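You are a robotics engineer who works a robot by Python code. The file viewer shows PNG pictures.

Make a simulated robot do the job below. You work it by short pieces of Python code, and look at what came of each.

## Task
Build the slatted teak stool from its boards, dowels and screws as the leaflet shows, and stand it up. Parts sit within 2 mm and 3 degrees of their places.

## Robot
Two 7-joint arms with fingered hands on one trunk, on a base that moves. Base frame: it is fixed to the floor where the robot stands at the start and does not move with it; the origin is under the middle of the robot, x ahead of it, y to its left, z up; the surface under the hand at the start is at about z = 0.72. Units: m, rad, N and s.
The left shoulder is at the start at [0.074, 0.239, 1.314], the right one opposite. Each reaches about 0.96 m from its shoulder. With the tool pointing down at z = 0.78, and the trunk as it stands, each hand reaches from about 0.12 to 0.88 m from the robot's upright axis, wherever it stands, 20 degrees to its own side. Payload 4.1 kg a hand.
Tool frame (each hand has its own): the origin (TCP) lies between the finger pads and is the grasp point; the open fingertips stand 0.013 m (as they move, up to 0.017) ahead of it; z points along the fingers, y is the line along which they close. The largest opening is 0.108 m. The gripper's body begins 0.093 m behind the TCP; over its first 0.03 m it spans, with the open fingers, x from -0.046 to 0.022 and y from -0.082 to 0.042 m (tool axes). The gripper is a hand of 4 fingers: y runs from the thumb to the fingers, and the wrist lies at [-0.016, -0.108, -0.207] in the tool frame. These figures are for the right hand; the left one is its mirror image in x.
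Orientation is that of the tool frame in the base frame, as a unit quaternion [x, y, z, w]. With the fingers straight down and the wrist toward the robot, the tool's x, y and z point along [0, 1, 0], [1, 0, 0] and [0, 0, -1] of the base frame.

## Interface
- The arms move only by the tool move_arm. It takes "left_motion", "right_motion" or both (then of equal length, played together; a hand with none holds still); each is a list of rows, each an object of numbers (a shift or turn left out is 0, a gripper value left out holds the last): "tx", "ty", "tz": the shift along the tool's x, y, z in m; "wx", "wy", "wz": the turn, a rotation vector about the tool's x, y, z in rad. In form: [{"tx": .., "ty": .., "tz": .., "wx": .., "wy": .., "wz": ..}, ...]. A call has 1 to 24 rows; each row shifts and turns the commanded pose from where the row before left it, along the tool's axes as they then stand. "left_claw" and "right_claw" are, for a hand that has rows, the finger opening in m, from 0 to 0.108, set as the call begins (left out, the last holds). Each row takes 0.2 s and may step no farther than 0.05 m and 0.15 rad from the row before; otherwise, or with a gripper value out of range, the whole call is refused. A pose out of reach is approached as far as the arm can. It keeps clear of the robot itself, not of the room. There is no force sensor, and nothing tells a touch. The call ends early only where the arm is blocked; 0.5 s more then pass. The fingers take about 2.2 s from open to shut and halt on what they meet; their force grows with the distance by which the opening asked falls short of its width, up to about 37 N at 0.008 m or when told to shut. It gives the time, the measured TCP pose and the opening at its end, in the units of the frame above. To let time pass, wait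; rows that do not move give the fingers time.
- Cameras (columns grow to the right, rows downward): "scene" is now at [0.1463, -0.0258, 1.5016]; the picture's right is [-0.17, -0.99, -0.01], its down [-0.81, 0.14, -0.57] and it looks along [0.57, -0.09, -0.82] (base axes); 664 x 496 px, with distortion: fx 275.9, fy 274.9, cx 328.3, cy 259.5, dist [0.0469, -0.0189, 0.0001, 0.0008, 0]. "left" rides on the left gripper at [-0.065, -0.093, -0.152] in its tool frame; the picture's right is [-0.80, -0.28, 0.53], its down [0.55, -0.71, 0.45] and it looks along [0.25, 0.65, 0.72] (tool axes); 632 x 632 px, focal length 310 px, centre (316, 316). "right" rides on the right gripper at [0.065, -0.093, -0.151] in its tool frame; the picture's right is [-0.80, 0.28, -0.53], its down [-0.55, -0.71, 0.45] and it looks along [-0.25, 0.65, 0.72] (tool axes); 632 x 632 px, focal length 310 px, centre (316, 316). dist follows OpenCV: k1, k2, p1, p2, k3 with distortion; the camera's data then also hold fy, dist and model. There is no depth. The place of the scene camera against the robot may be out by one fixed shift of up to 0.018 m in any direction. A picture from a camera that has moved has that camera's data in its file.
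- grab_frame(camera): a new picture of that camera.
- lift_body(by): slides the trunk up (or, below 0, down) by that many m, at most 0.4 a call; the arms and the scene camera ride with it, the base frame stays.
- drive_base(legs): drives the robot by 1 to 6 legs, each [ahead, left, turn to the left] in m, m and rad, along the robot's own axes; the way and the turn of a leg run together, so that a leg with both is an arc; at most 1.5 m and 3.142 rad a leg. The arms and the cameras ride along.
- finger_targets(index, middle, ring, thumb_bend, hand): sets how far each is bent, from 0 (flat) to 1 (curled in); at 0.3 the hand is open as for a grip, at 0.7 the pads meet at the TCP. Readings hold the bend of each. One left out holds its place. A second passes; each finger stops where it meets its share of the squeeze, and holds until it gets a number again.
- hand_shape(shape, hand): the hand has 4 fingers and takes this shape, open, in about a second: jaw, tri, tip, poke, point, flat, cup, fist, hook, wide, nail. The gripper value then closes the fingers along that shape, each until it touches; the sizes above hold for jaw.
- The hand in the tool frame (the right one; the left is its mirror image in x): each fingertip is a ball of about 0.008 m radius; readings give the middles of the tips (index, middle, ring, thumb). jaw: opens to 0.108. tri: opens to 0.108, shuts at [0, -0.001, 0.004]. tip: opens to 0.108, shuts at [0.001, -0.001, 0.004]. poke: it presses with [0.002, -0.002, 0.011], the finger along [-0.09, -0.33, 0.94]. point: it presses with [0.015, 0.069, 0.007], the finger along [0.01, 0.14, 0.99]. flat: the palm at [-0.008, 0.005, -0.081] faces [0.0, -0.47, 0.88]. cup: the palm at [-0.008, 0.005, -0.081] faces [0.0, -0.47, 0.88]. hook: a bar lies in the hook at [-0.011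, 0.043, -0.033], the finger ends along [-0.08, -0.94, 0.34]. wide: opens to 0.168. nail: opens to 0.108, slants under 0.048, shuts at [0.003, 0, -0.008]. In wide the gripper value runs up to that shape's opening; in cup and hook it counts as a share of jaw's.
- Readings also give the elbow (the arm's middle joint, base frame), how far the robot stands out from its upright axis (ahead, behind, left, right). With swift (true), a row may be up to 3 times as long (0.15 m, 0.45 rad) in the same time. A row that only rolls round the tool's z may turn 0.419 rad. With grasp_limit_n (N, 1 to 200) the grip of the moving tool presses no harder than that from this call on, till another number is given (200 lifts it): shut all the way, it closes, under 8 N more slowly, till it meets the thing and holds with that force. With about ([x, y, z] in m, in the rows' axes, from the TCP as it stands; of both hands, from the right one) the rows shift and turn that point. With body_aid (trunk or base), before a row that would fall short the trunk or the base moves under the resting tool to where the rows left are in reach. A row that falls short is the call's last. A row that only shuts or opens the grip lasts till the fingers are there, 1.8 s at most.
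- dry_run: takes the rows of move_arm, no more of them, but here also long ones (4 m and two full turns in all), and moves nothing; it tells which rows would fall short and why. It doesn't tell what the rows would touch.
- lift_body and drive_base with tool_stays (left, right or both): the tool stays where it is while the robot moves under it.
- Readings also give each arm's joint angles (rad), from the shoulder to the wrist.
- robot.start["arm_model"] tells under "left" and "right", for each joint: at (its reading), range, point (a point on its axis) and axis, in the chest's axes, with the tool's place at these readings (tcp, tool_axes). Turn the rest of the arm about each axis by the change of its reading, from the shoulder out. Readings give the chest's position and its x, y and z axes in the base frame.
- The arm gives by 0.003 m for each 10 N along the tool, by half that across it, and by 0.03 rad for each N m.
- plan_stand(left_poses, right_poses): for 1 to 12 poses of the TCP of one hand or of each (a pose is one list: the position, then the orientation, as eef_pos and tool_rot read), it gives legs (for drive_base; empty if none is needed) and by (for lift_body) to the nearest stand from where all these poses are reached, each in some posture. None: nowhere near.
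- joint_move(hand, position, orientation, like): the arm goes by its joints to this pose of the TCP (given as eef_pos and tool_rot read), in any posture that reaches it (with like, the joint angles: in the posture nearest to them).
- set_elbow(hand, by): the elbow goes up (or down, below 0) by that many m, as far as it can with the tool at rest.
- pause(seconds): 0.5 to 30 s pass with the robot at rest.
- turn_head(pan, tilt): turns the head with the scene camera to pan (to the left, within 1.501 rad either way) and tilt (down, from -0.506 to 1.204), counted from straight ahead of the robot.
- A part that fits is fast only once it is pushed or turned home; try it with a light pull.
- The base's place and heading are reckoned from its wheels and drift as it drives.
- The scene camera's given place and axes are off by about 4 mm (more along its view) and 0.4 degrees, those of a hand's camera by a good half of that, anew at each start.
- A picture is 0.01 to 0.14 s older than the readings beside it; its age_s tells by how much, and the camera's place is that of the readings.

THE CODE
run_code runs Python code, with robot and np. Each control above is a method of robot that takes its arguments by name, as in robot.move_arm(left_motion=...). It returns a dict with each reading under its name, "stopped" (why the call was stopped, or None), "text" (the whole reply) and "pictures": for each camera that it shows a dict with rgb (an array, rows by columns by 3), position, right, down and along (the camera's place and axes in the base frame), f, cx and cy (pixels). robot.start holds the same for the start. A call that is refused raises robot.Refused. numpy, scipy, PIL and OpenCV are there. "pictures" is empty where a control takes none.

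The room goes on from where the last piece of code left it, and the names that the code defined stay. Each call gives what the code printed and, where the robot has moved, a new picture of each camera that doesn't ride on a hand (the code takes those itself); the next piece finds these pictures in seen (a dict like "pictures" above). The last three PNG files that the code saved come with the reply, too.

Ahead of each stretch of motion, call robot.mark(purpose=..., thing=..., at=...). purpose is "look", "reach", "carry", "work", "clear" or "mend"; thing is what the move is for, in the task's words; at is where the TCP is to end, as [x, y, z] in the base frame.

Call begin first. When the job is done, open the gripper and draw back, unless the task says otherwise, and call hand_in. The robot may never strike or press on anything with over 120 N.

Request:
begin()

```text
The code runs in /workdir/runs/start0.
t: 0.0
left_eef_pos: [0.4574, 0.1643, 1.0021]
left_tool_rot: [0.707, 0.708, 0.001, -0.001]
left_grip_width: 0.1076
left_shape: jaw
left_bend: [0.3, 0.3, 0.3, 0.3]
left_fingertips: [[-0.0087, 0.0608, 0.0037], [0.01, 0.062, 0.0034], [0.0283, 0.0625, 0.0002], [0.0067, -0.0608, 0.0025]]
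left_joint angles: [0.134, 0.129, -0.475, 2.485, -0.159, -1.963, 0.452]
left_elbow: [0.1513, 0.2724, 0.9408]
right_eef_pos: [0.4576, -0.2641, 0.9512]
right_tool_rot: [0.707, 0.708, 0.001, -0.001]
right_grip_width: 0.1076
right_shape: jaw
right_bend: [0.3, 0.3, 0.3, 0.3]
right_fingertips: [[0.0086, 0.0607, 0.0042], [-0.01, 0.0617, 0.0039], [-0.0283, 0.0623, 0.0001], [-0.0073, -0.0605, 0.002]]
right_joint angles: [-0.03, 0.269, -0.274, 2.454, 0.03, -1.728, 0.375]
right_elbow: [0.0894, -0.3315, 0.9396]
trunk travel left (down, up): [-0.82, 0.12]
robot x, y, heading: [0.0014, 0.0014, 0.001]
stands out: [0.54, 0.289, 0.342, 0.408]
chest position: [0.0124, -0.0099, 1.3182]
chest axes: [[1.0, 0.0, -0.0091], [0.0001, 1.0, 0.0074], [0.0091, -0.0074, 0.9999]]
head pan, tilt: [-0.173, 0.951]
at 0 s; pictures: scene
```

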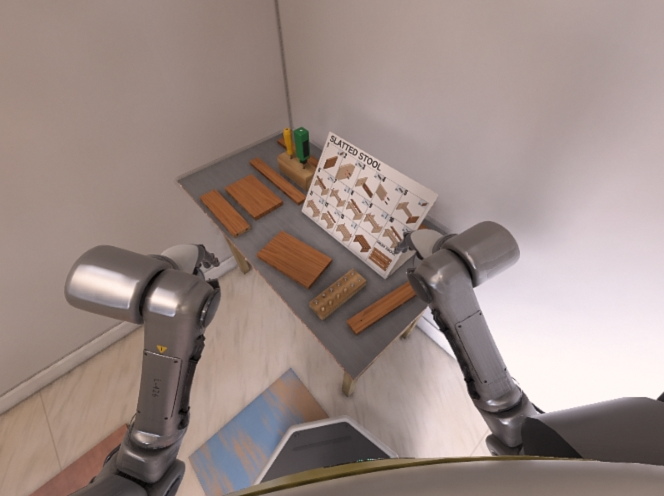

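```python
from PIL import Image
import cv2, json
print(robot.start.keys())
print(robot.start['arm_model'])
P={}
for c in ['scene','left','right']:
    r=robot.grab_frame(camera=c)
    p=r['pictures'][c]; P[c]=p
    print(c,{k:v for k,v in p.items() if k!='rgb'})
    im=Image.fromarray(p['rgb']); 
    im=im.resize((im.width*2,im.height*2),Image.LANCZOS); im.save(f'{c}0.png')
```

```text
dict_keys(['stopped', 'text', 't', 'left_eef_pos', 'left_tool_rot', 'left_grip_width', 'left_shape', 'left_bend', 'left_fingertips', 'left_joint angles', 'left_elbow', 'right_eef_pos', 'right_tool_rot', 'right_grip_width', 'right_shape', 'right_bend', 'right_fingertips', 'right_joint angles', 'right_elbow', 'trunk travel left (down, up)', 'robot x, y, heading', 'stands out', 'chest position', 'chest axes', 'head pan, tilt', 'pictures', 'arm_model'])
{'left': {'at': [0.13491, 0.12985, -0.47525, 2.48465, -0.15795, -1.9635, 0.45204], 'range': [[-1.15192, 2.96706], [-0.40143, 2.56563], [-2.56563, 2.56563], [0.03491, 2.51327], [-2.86234, 2.86234], [-2.00713, 2.00713], [-3.00197, 3.00197]], 'point': [[0.0581, 0.1754, -0.0054], [0.061, 0.2489, -0.0057], [0.0773, 0.2627, -0.1186], [0.1426, 0.2793, -0.3799], [0.2114, 0.2279, -0.3107], [0.328, 0.1985, -0.1103], [0.3618, 0.198, -0.1536]], 'axis': [[0.0026, -0.9575, -0.2884], [0.9897, -0.0388, 0.1377], [-0.1414, -0.1195, 0.9827], [-0.4721, -0.8644, -0.173], [-0.4194, 0.3929, -0.8184], [-0.3442, -0.903, -0.2571], [-0.6156, 0.0103, 0.788]], 'slides': [False, False, False, False, False, False, False], 'tcp': [0.4398, 0.1797, -0.3151], 'tool_axes': [[0.0, 0.9999, -0.0131], [0.9999, 0.0003, 0.0173], [0.0173, -0.0131, -0.9998]]}, 'right': {'at': [-0.03019, 0.26861, -0.27402, 2.45446, 0.02897, -1.72805, 0.37577], 'range': [[-1.15192, 2.96706], [-0.40143, 2.56563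], [-2.56563, 2.56563], [0.03491, 2.51327], [-2.86234, 2.86234], [-2.00713, 2.00713], [-3.00197, 3.00197]], 'point': [[0.0581, -0.1559, -0.0029], [0.0574, -0.2295, -0.0024], [0.055, -0.2608, -0.1129], [0.0796, -0.3258, -0.3736], [0.169, -0.286, -0.3228], [0.3287, -0.2634, -0.1536], [0.3625, -0.264, -0.1969]], 'axis': [[-0.0028, -0.9531, 0.3026], [-0.9998, 0.0091, 0.0197], [-0.0214, -0.2724, -0.962], [0.2673, -0.9287, 0.257], [0.6277, 0.3702, 0.6849], [0.2884, -0.9277, 0.2371], [0.6159, -0.0099, -0.7877]], 'slides': [False, False, False, False, False, False, False], 'tcp': [0.4406, -0.2498, -0.3588], 'tool_axes': [[0.0008, 0.9999, -0.012], [0.9998, -0.0006, 0.0178], [0.0178, -0.012, -0.9998]]}}
scene {'position': array([ 0.1463, -0.0258,  1.5016]), 'right': array([-0.1713, -0.9852, -0.0058]), 'down': array([-0.8071,  0.1437, -0.5727]), 'along': array([ 0.5651, -0.0934, -0.8197]), 'f': 275.9, 'cx': 328.3, 'cy': 259.5, 'fy': 274.9, 'dist': array([ 0.0469, -0.0189,  0.0001,  0.0008,  0.    ]), 'model': 'radial', 'age_s': 0.124}
left {'position': array([0.3661, 0.0985, 1.154 ]), 'right': array([-0.2832, -0.7975, -0.5329]), 'down': array([-0.7051,  0.5497, -0.4478]), 'along': array([ 0.65  ,  0.2489, -0.718 ]), 'f': 309.8, 'cx': 316.0, 'cy': 316.0, 'age_s': 0.113}
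right {'position': array([ 0.3663, -0.1993,  1.1023]), 'right': array([ 0.2834, -0.8009,  0.5275]), 'down': array([-0.7075, -0.546 , -0.4487]), 'along': array([ 0.6474, -0.246 , -0.7213]), 'f': 309.8, 'cx': 316.0, 'cy': 316.0, 'age_s': 0.11}
at 0 s; pictures: scene0.png, left0.png, right0.png
```

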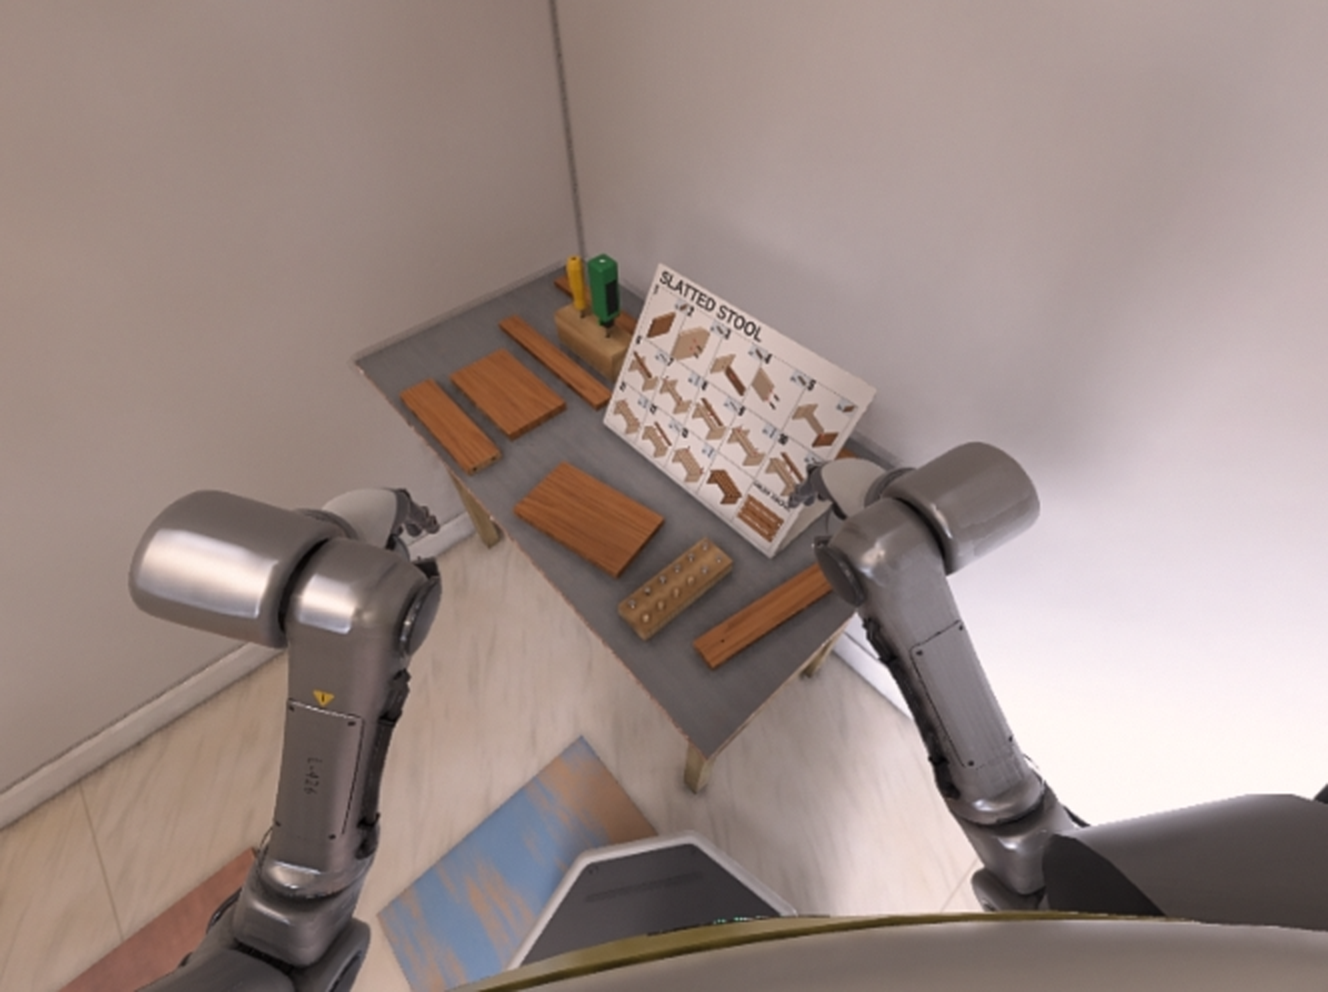

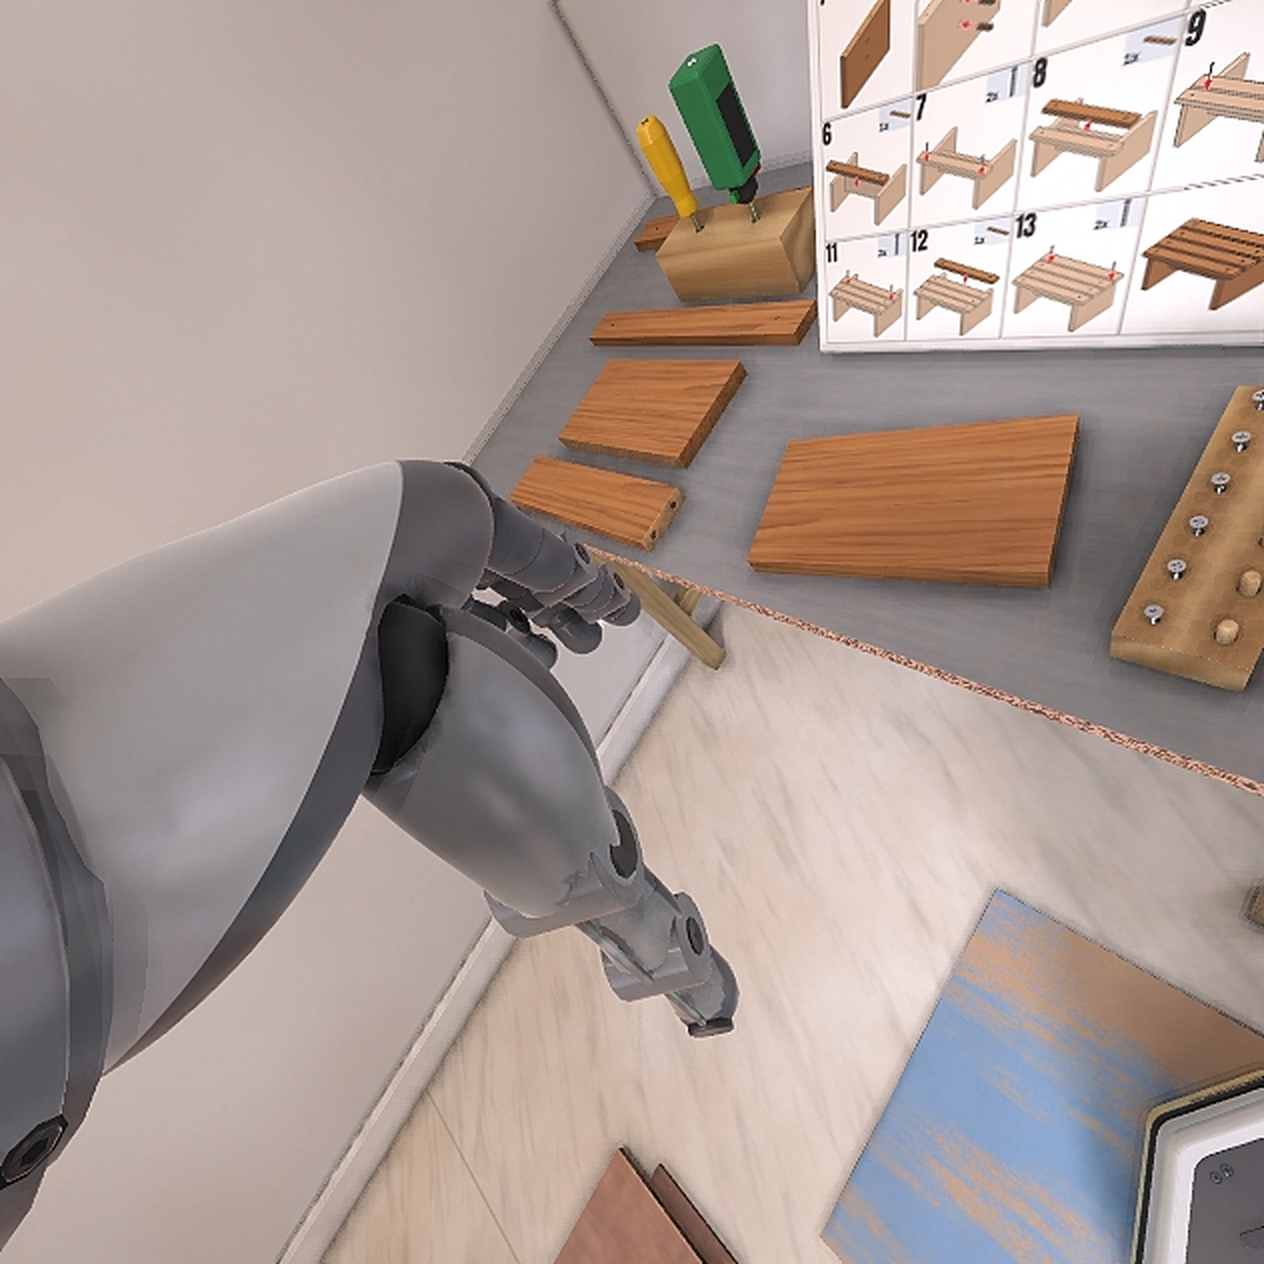

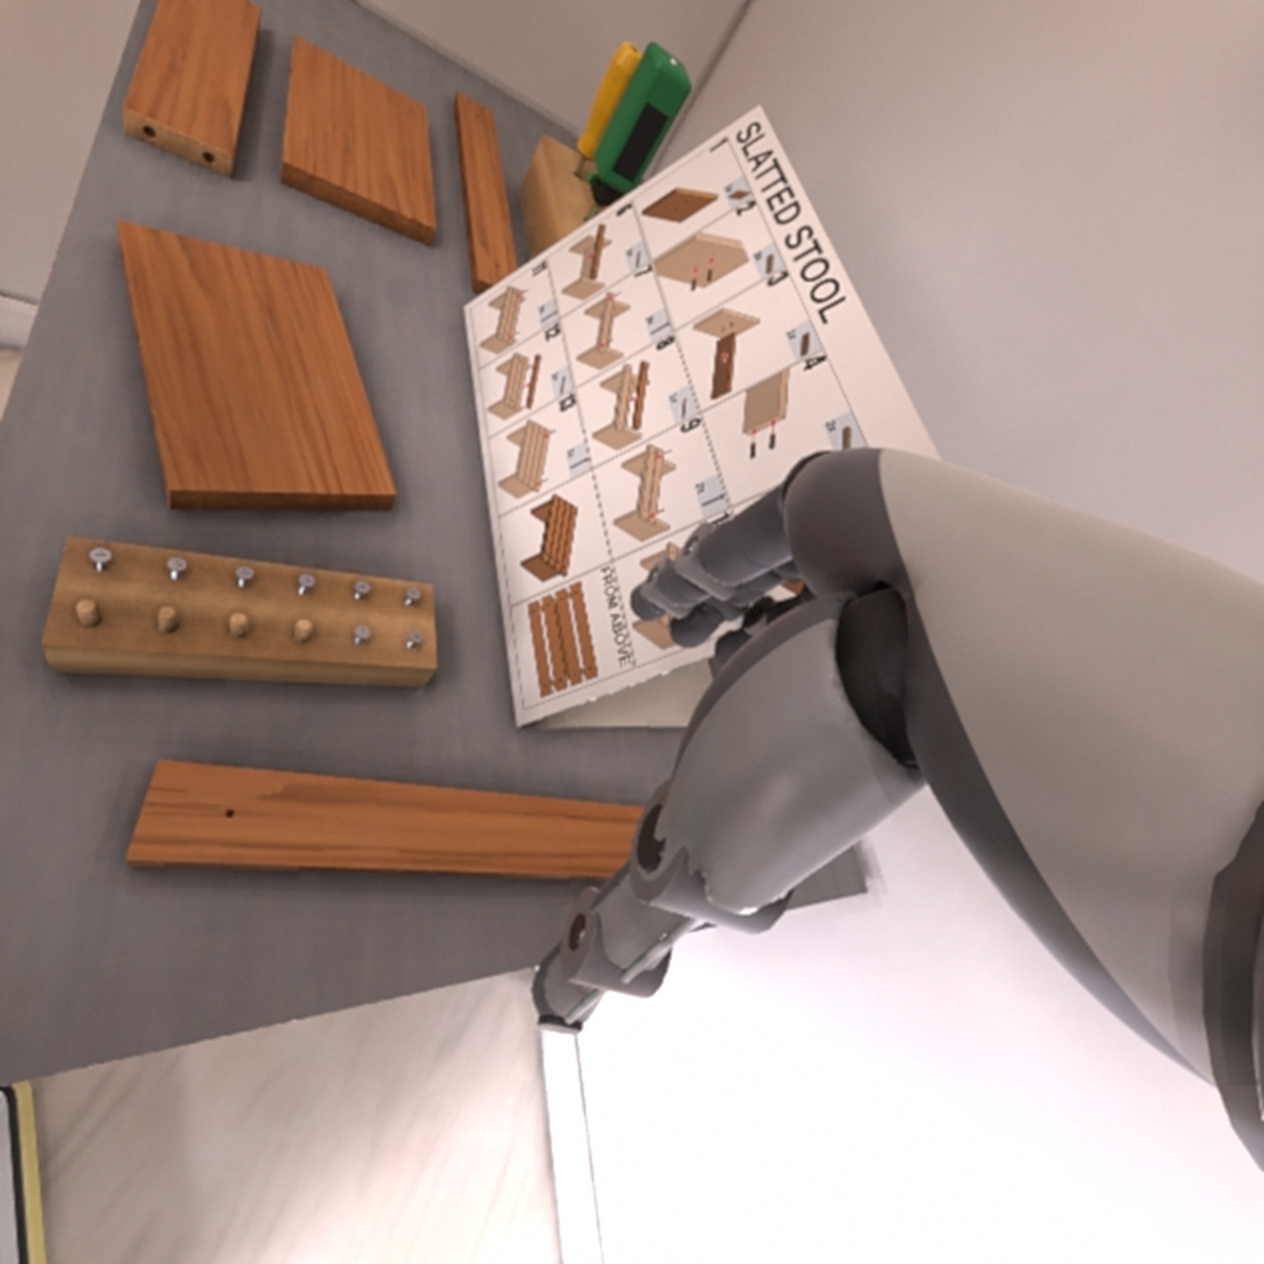

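```python
from scipy.spatial.transform import Rotation as Rot
from PIL import ImageDraw
np.set_printoptions(precision=4,suppress=True,linewidth=160)
def camR(p):
    M=np.stack([p['right'],p['down'],p['along']],1)
    u,s,vt=np.linalg.svd(M); return u@vt
def proj(p,X):
    X=np.asarray(X,float); sh=X.shape[:-1]
    c=(X.reshape(-1,3)-p['position'])@camR(p)
    x=c[:,0]/c[:,2]; y=c[:,1]/c[:,2]
    if 'dist' in p:
        k1,k2,p1,p2,k3=p['dist']; r2=x*x+y*y; r2c=np.minimum(r2,3.0)
        k=1+k1*r2c+k2*r2c**2+k3*r2c**3
        x,y=x*k+2*p1*x*y+p2*(r2+2*x*x), y*k+p1*(r2+2*y*y)+2*p2*x*y
    u=p['f']*x+p['cx']; v=p.get('fy',p['f'])*y+p['cy']
    u[c[:,2]<=0]=-1e4
    return np.stack([u,v],1).reshape(sh+(2,))
def ray(p,uv):
    uv=np.asarray(uv,float)
    x=(uv[0]-p['cx'])/p['f']; y=(uv[1]-p['cy'])/p.get('fy',p['f'])
    if 'dist' in p:
        K=np.array([[p['f'],0,p['cx']],[0,p['fy'],p['cy']],[0,0,1]])
        x,y=cv2.undistortPointsIter(uv.reshape(1,1,2),K,np.array(p['dist']),None,None,(3,50,1e-9)).ravel()
    d=camR(p)@np.array([x,y,1]); return d/np.linalg.norm(d)
def onz(p,uv,z):
    d=ray(p,uv); return p['position']+d*(z-p['position'][2])/d[2]
def onplane(p,uv,o,n):
    d=ray(p,uv); return p['position']+d*np.dot(np.array(o)-p['position'],n)/np.dot(d,n)
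def tri(obs):
    A=np.zeros((3,3)); b=np.zeros(3)
    for p,uv in obs:
        d=ray(p,uv); M=np.eye(3)-np.outer(d,d); A+=M; b+=M@p['position']
    X=np.linalg.solve(A,b)
    return X,[np.round(proj(p,X)-np.array(uv),1) for p,uv in obs]
def rect(p,o,eu,ev,W,H,res):
    uu,vv=np.meshgrid(np.arange(W)*res,np.arange(H)*res)
    X=np.array(o)+uu[...,None]*np.array(eu)+vv[...,None]*np.array(ev)
    m=proj(p,X).astype(np.float32)
    return cv2.remap(p['rgb'],m[...,0],m[...,1],cv2.INTER_CUBIC)
def crop(p,x0,y0,x1,y1,s=4,name=None,grid=20,pts=None):
    rgb=p['rgb'] if isinstance(p,dict) else p
    W=int((x1-x0)*s);H=int((y1-y0)*s)
    uu,vv=np.meshgrid(x0+np.arange(W)/s,y0+np.arange(H)/s)
    im=Image.fromarray(cv2.remap(rgb,uu.astype(np.float32),vv.astype(np.float32),cv2.INTER_CUBIC))
    d=ImageDraw.Draw(im)
    if grid:
        for x in range(int(np.ceil(x0/grid))*grid,int(x1),grid):
            d.line([((x-x0)*s,0),((x-x0)*s,8)],fill=(0,255,255)); d.text(((x-x0)*s+2,8),str(x),fill=(0,255,255))
        for y in range(int(np.ceil(y0/grid))*grid,int(y1),grid):
            d.line([(0,(y-y0)*s),(8,(y-y0)*s)],fill=(0,255,255)); d.text((10,(y-y0)*s-5),str(y),fill=(0,255,255))
    if pts is not None:
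        for q in pts:
            a=(q[0]-x0)*s;b=(q[1]-y0)*s
            d.line([(a-5,b),(a+5,b)],fill=(0,255,0)); d.line([(a,b-5),(a,b+5)],fill=(0,255,0))
    if name: im.save(name)
    return im
S,L,Rr=P['scene'],P['left'],P['right']
for nm,uv in dict(fl=(354,361),fr=(708,759),bl=(560,263)).items(): print(nm,onz(S,np.array(uv)/2,0.72))
print('br',onz(Rr,(868/2,892/2),0.72))
# triangulate
print(tri([(L,(1048/2,570/2)),(Rr,(169/2,490/2)),(S,(616/2,572/2))]))
print(tri([(L,(1080/2,415/2)),(Rr,(396/2,494/2))]))
print(tri([(L,(750/2,562/2)),(Rr,(118/2,222/2))]))
print(tri([(L,(790/2,440/2)),(Rr,(325/2,267/2))]))
ims=[rect(p,(1.25,0.55,0.72),(0,-1,0),(-1,0,0),1150,1100,0.001) for p in (S,L,Rr)]
for i,im in enumerate(ims): Image.fromarray(im).save(f'top{i}.png')
```

```text
fl [1.2054 0.4509 0.72  ]
fr [ 0.2927 -0.1151  0.72  ]
bl [ 1.5089 -0.0099  0.72  ]
br [ 0.6136 -0.6201  0.72  ]
(array([ 0.5732, -0.0335,  0.7527]), [array([-1.1,  0.1]), array([-0.4, -0.8]), array([0.6, 0.3])])
(array([ 0.661 , -0.1226,  0.7528]), [array([-0.4, -0.8]), array([-0.6,  0.6])])
(array([0.7215, 0.1166, 0.7521]), [array([-0.5, -0.9]), array([-0.9,  0.9])])
(array([0.8114, 0.0287, 0.7552]), [array([-0.2, -0.4]), array([-0.3,  0.4])])
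at 0 s; pictures: top0.png, top1.png, top2.png
```

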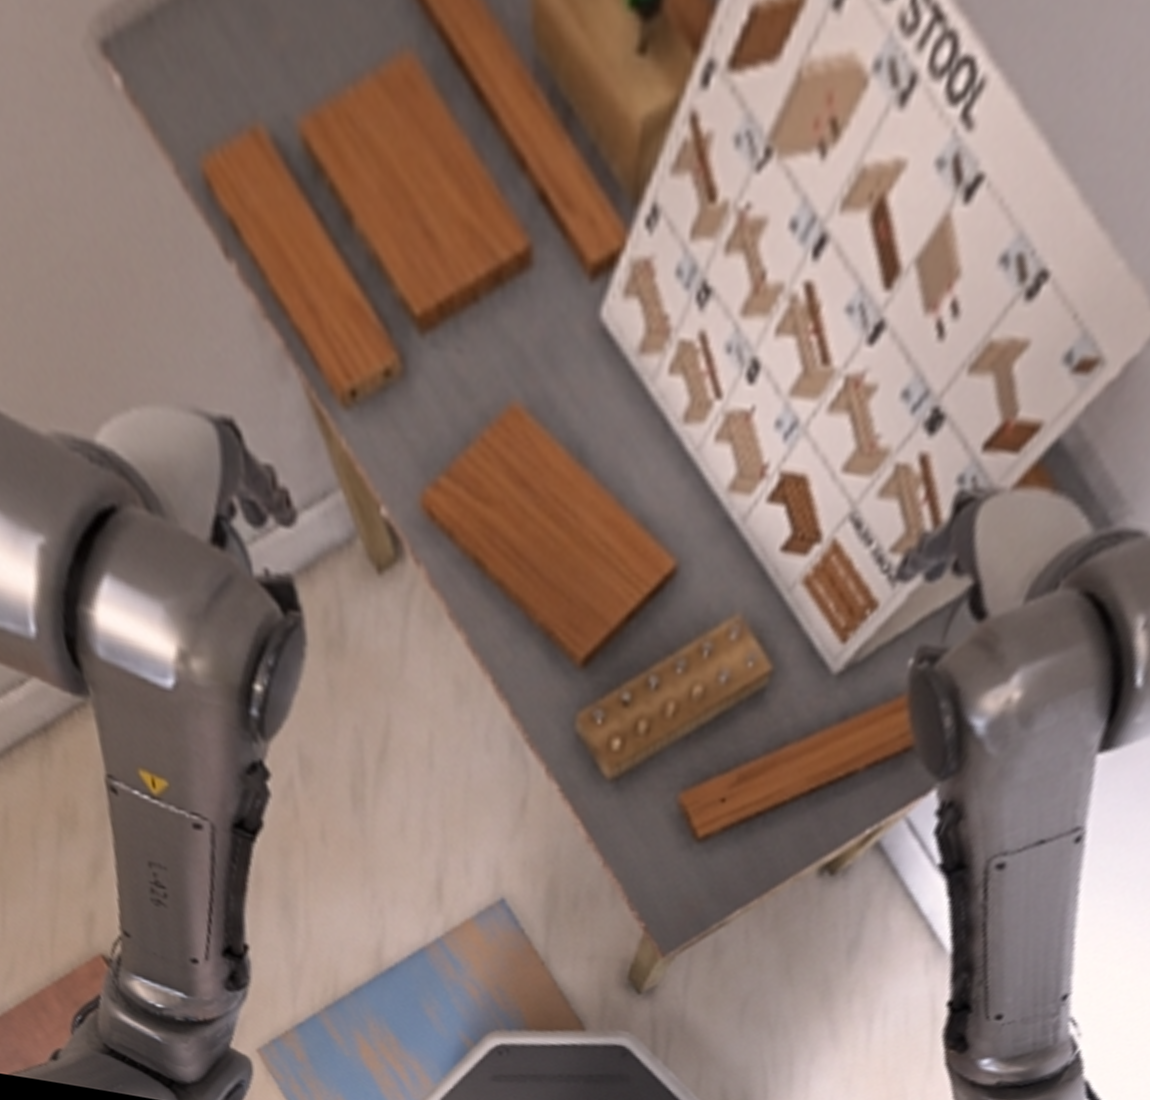

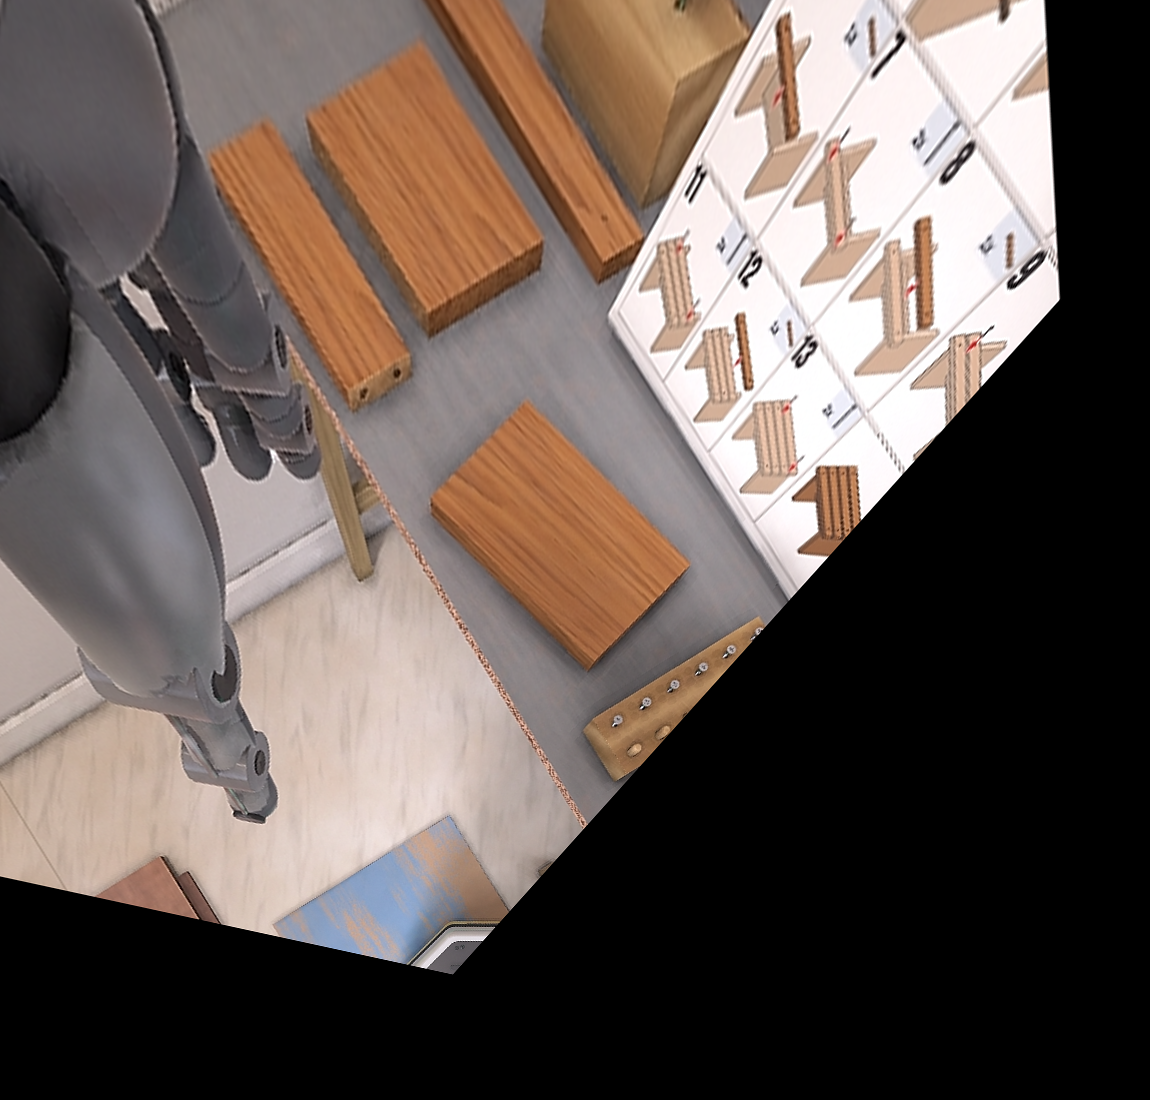

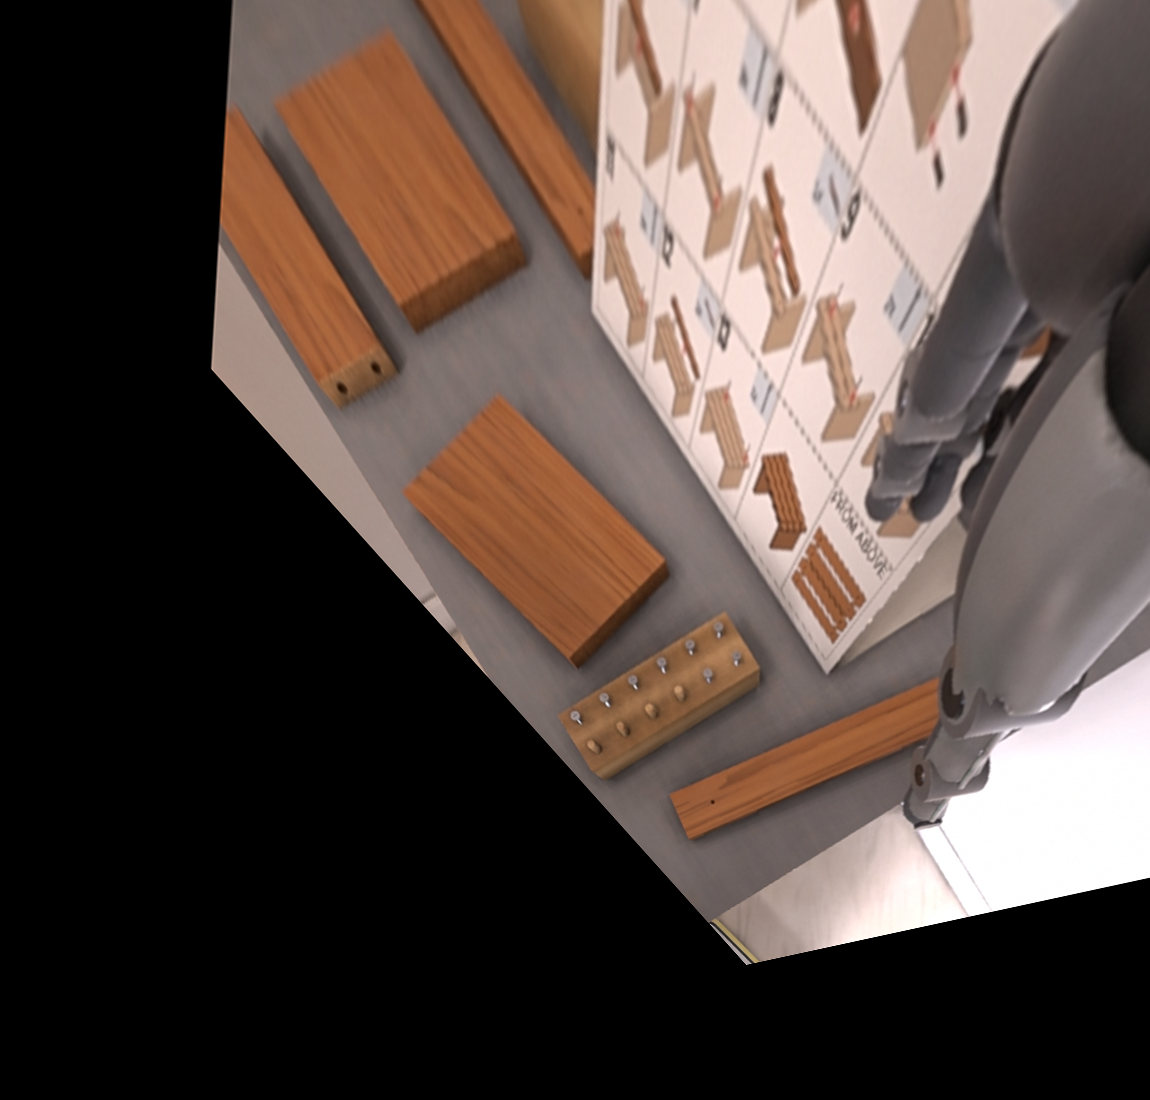

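```python
BL,e=tri([(L,(822/2,351/2)),(Rr,(464/2,306/2)),(S,(604/2,424/2))]);print(BL,e)
BR,e=tri([(Rr,(517/2,727/2)),(S,(771/2,557/2))]);print(BR,e)
TL,e=tri([(Rr,(760/2,105/2)),(S,(661/2,263/2))]);print(TL,e)
eu=(BR-BL);W=np.linalg.norm(eu);eu/=W; ev=BL-TL;H=np.linalg.norm(ev);ev/=H;print(W,H,eu,ev,eu@ev)
for i,p in enumerate((S,L,Rr)):
    Image.fromarray(rect(p,TL-0.01*eu,eu,ev,int(W/0.0003)+60,int(H/0.0003)+20,0.0003)).save(f'leaf{i}.png')
```

```text
[ 0.9063 -0.0513  0.7411] [array([-0.4, -0.8]), array([-0.3,  0.6]), array([-0.1,  0.1])]
[ 0.5368 -0.2626  0.792 ] [array([ 0.2, -0.3]), array([0. , 0.1])]
[ 1.0033 -0.1763  0.9914] [array([2. , 0.3]), array([-0.8,  0.6])]
0.4287620210771765 0.2961686539518089 [-0.8619 -0.493   0.1186] [-0.3274  0.4222 -0.8453] -0.026218983912092722
at 0 s; pictures: leaf0.png, leaf1.png, leaf2.png
```

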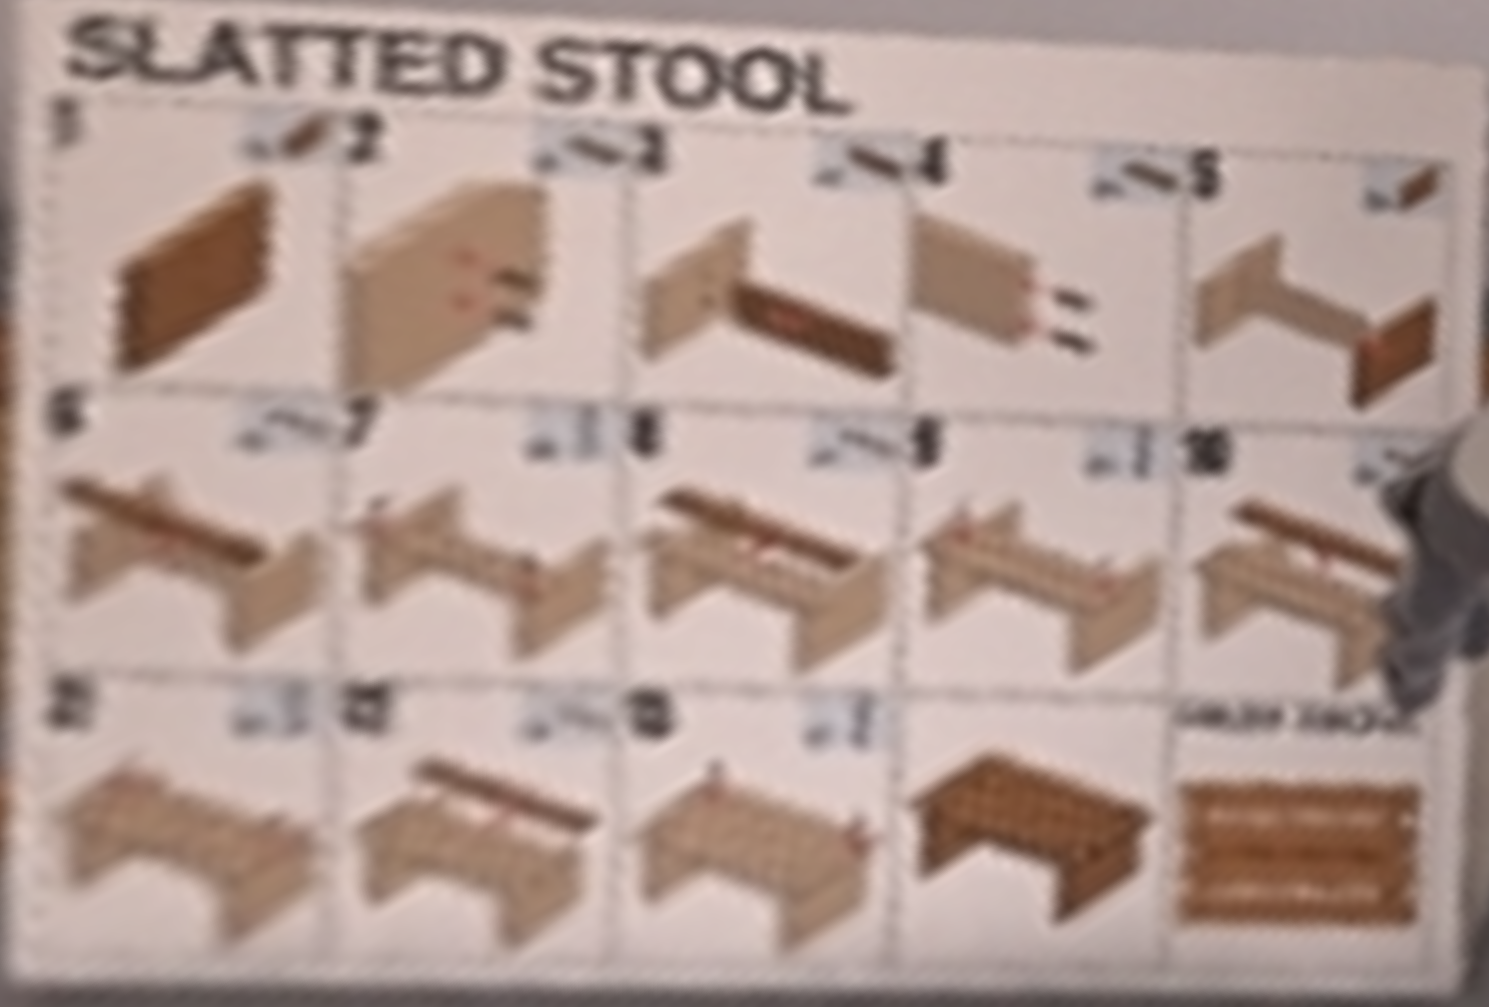

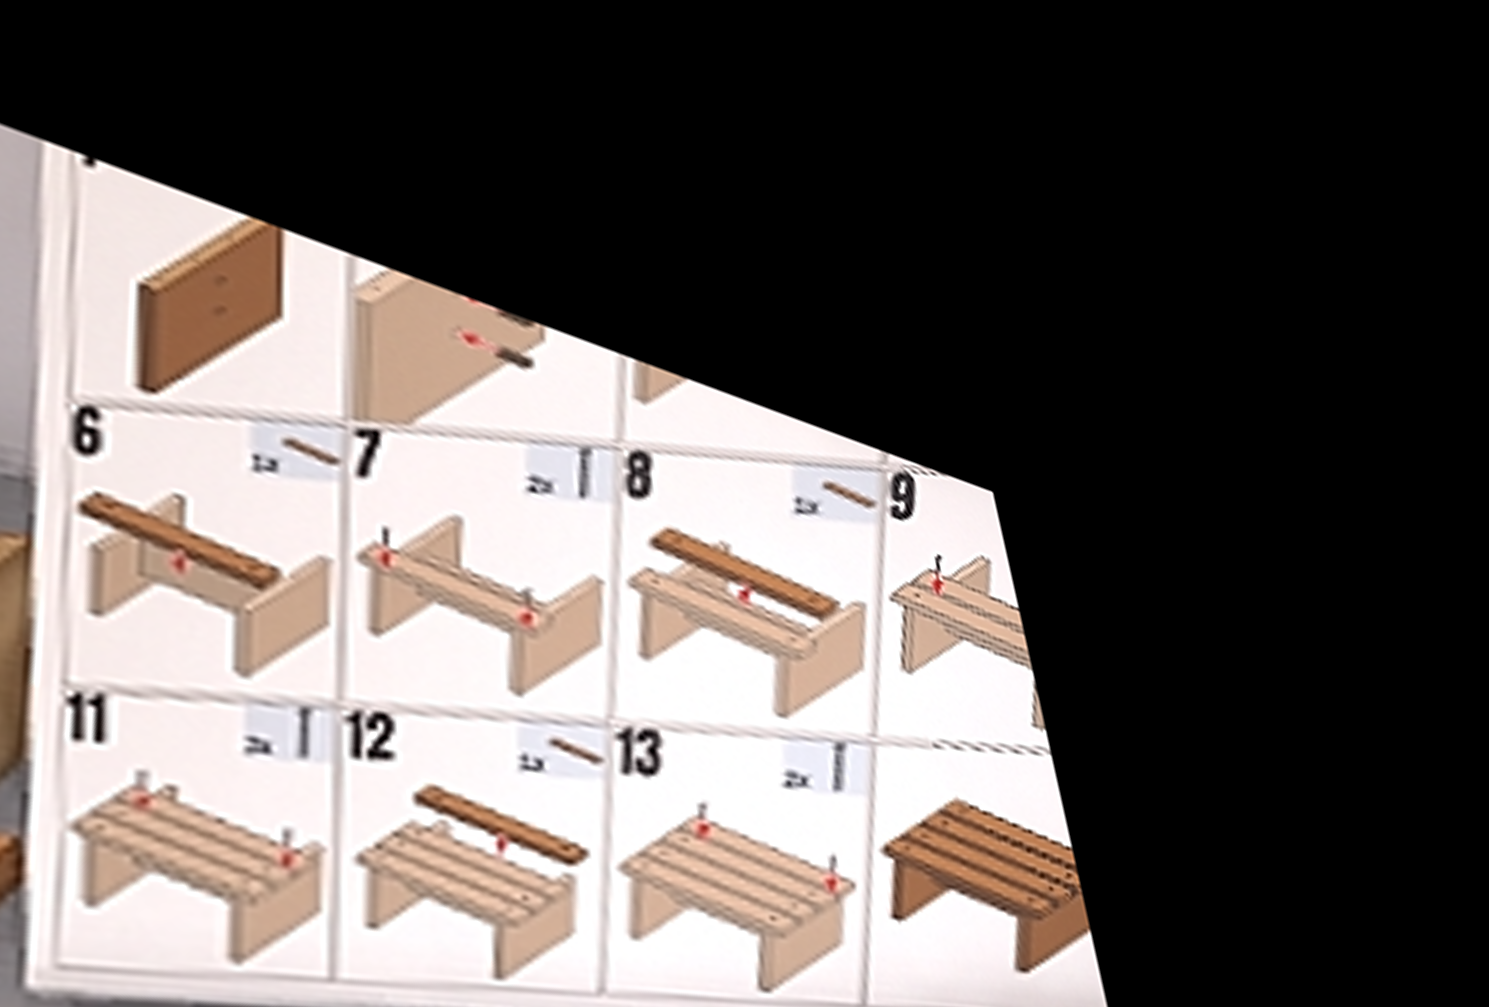

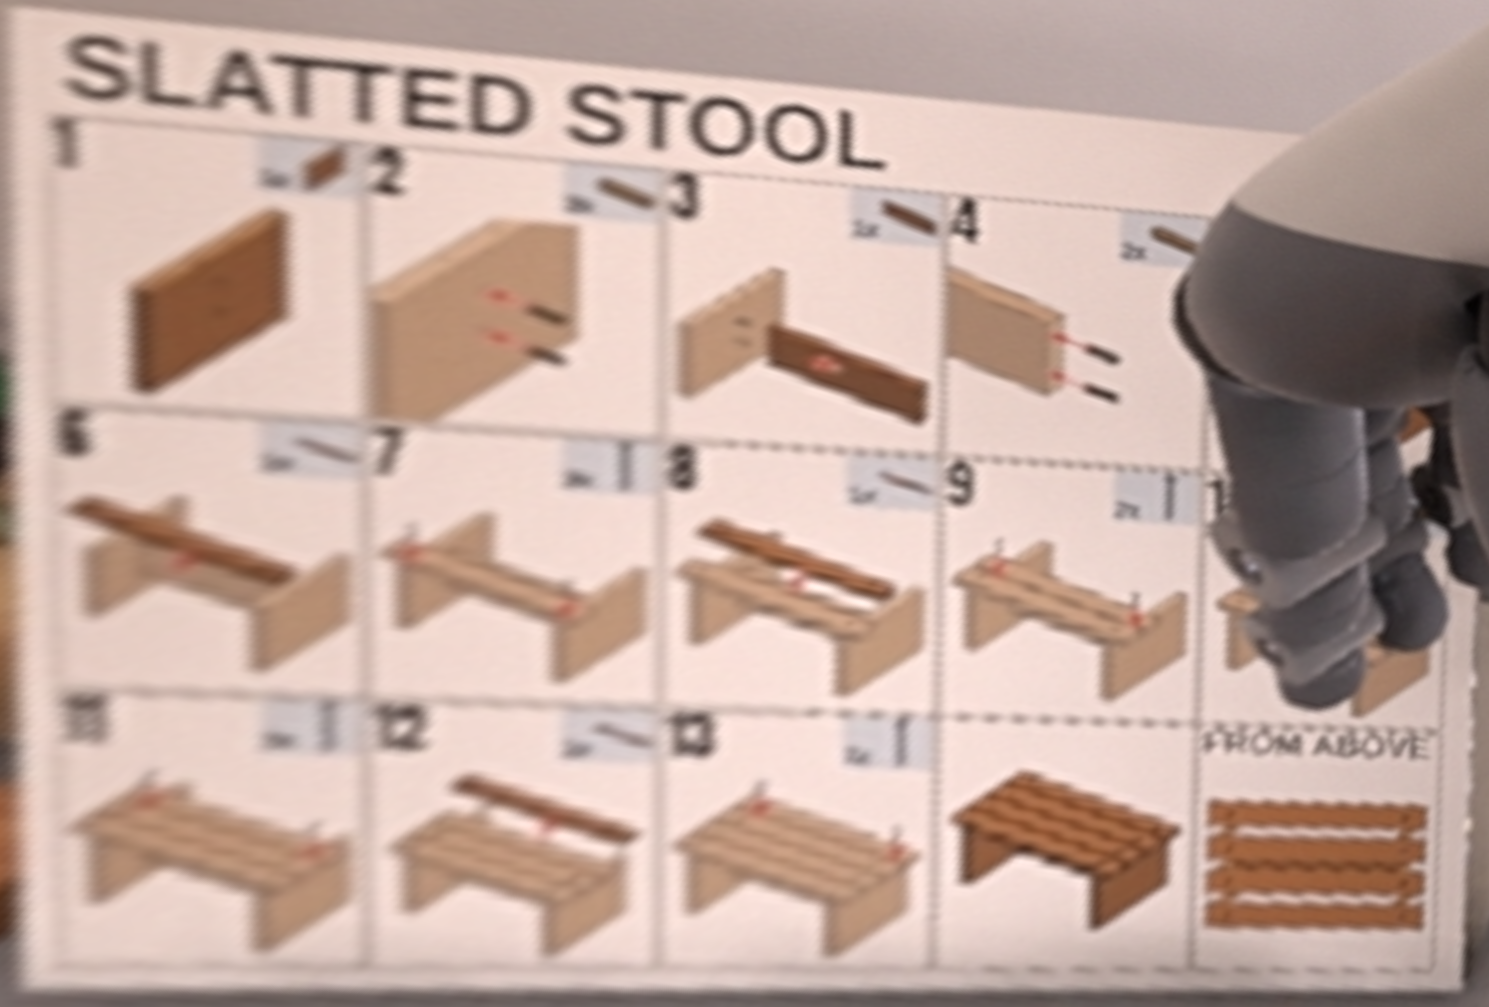

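```python
ZT=0.735
fl=onz(S,(354/2,361/2),ZT); fr=onz(S,(708/2,759/2),ZT); bl=onz(S,(560/2,263/2),ZT); br=onz(Rr,(434,446),ZT)
print(fl,fr,bl,br)
a=onz(L,(586/2,548/2),ZT); b=onz(L,(1263/2,784/2),ZT); print(a,b,np.degrees(np.arctan2(*(a-b)[1::-1])),np.degrees(np.arctan2(*(fl-fr)[1::-1])))
ang=np.arctan2(*(fl-fr)[1::-1])-np.pi/2
ex=np.array([np.cos(ang),np.sin(ang),0]); ey=np.array([-np.sin(ang),np.cos(ang),0])
mid=(fl+fr)/2; print(mid,np.degrees(ang))
for nm,q in dict(fl=fl,fr=fr,bl=bl,br=br,rob=np.zeros(3)).items(): print(nm,(q-mid)@ex,(q-mid)@ey)
o=mid+0.7*ex+0.65*ey; o[2]=0.752
im=Image.fromarray(rect(S,o,-ey,-ex,1300,800,0.001)); im.save('a.png')
o=mid+0.7*ex+1.2*ey; o[2]=0
im=Image.fromarray(rect(S,o,-ey,-ex,1200,1000,0.002)); im.save('b.png')
im=Image.fromarray(rect(L,o,-ey,-ex,1200,1000,0.002)); im.save('c.png')
```

```text
[1.1851 0.4417 0.735 ] [ 0.2899 -0.1134  0.735 ] [ 1.4827 -0.0102  0.735 ] [ 0.6039 -0.6036  0.735 ]
[0.8861 0.2569 0.735 ] [ 0.4238 -0.0324  0.735 ] 32.04259737583261 31.80236764197284
[0.7375 0.1642 0.735 ] -58.19763235802716
fl 6.637289412234756e-17 0.5266771368207898
fr -1.218840453536054e-16 -0.5266771368207899
bl 0.5408855526350171 0.5414807473875158
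br 0.5821220537426088 -0.5181308792351565
rob -0.24913540515154606 -0.7132675927979437
at 0 s; pictures: a.png, b.png, c.png
```

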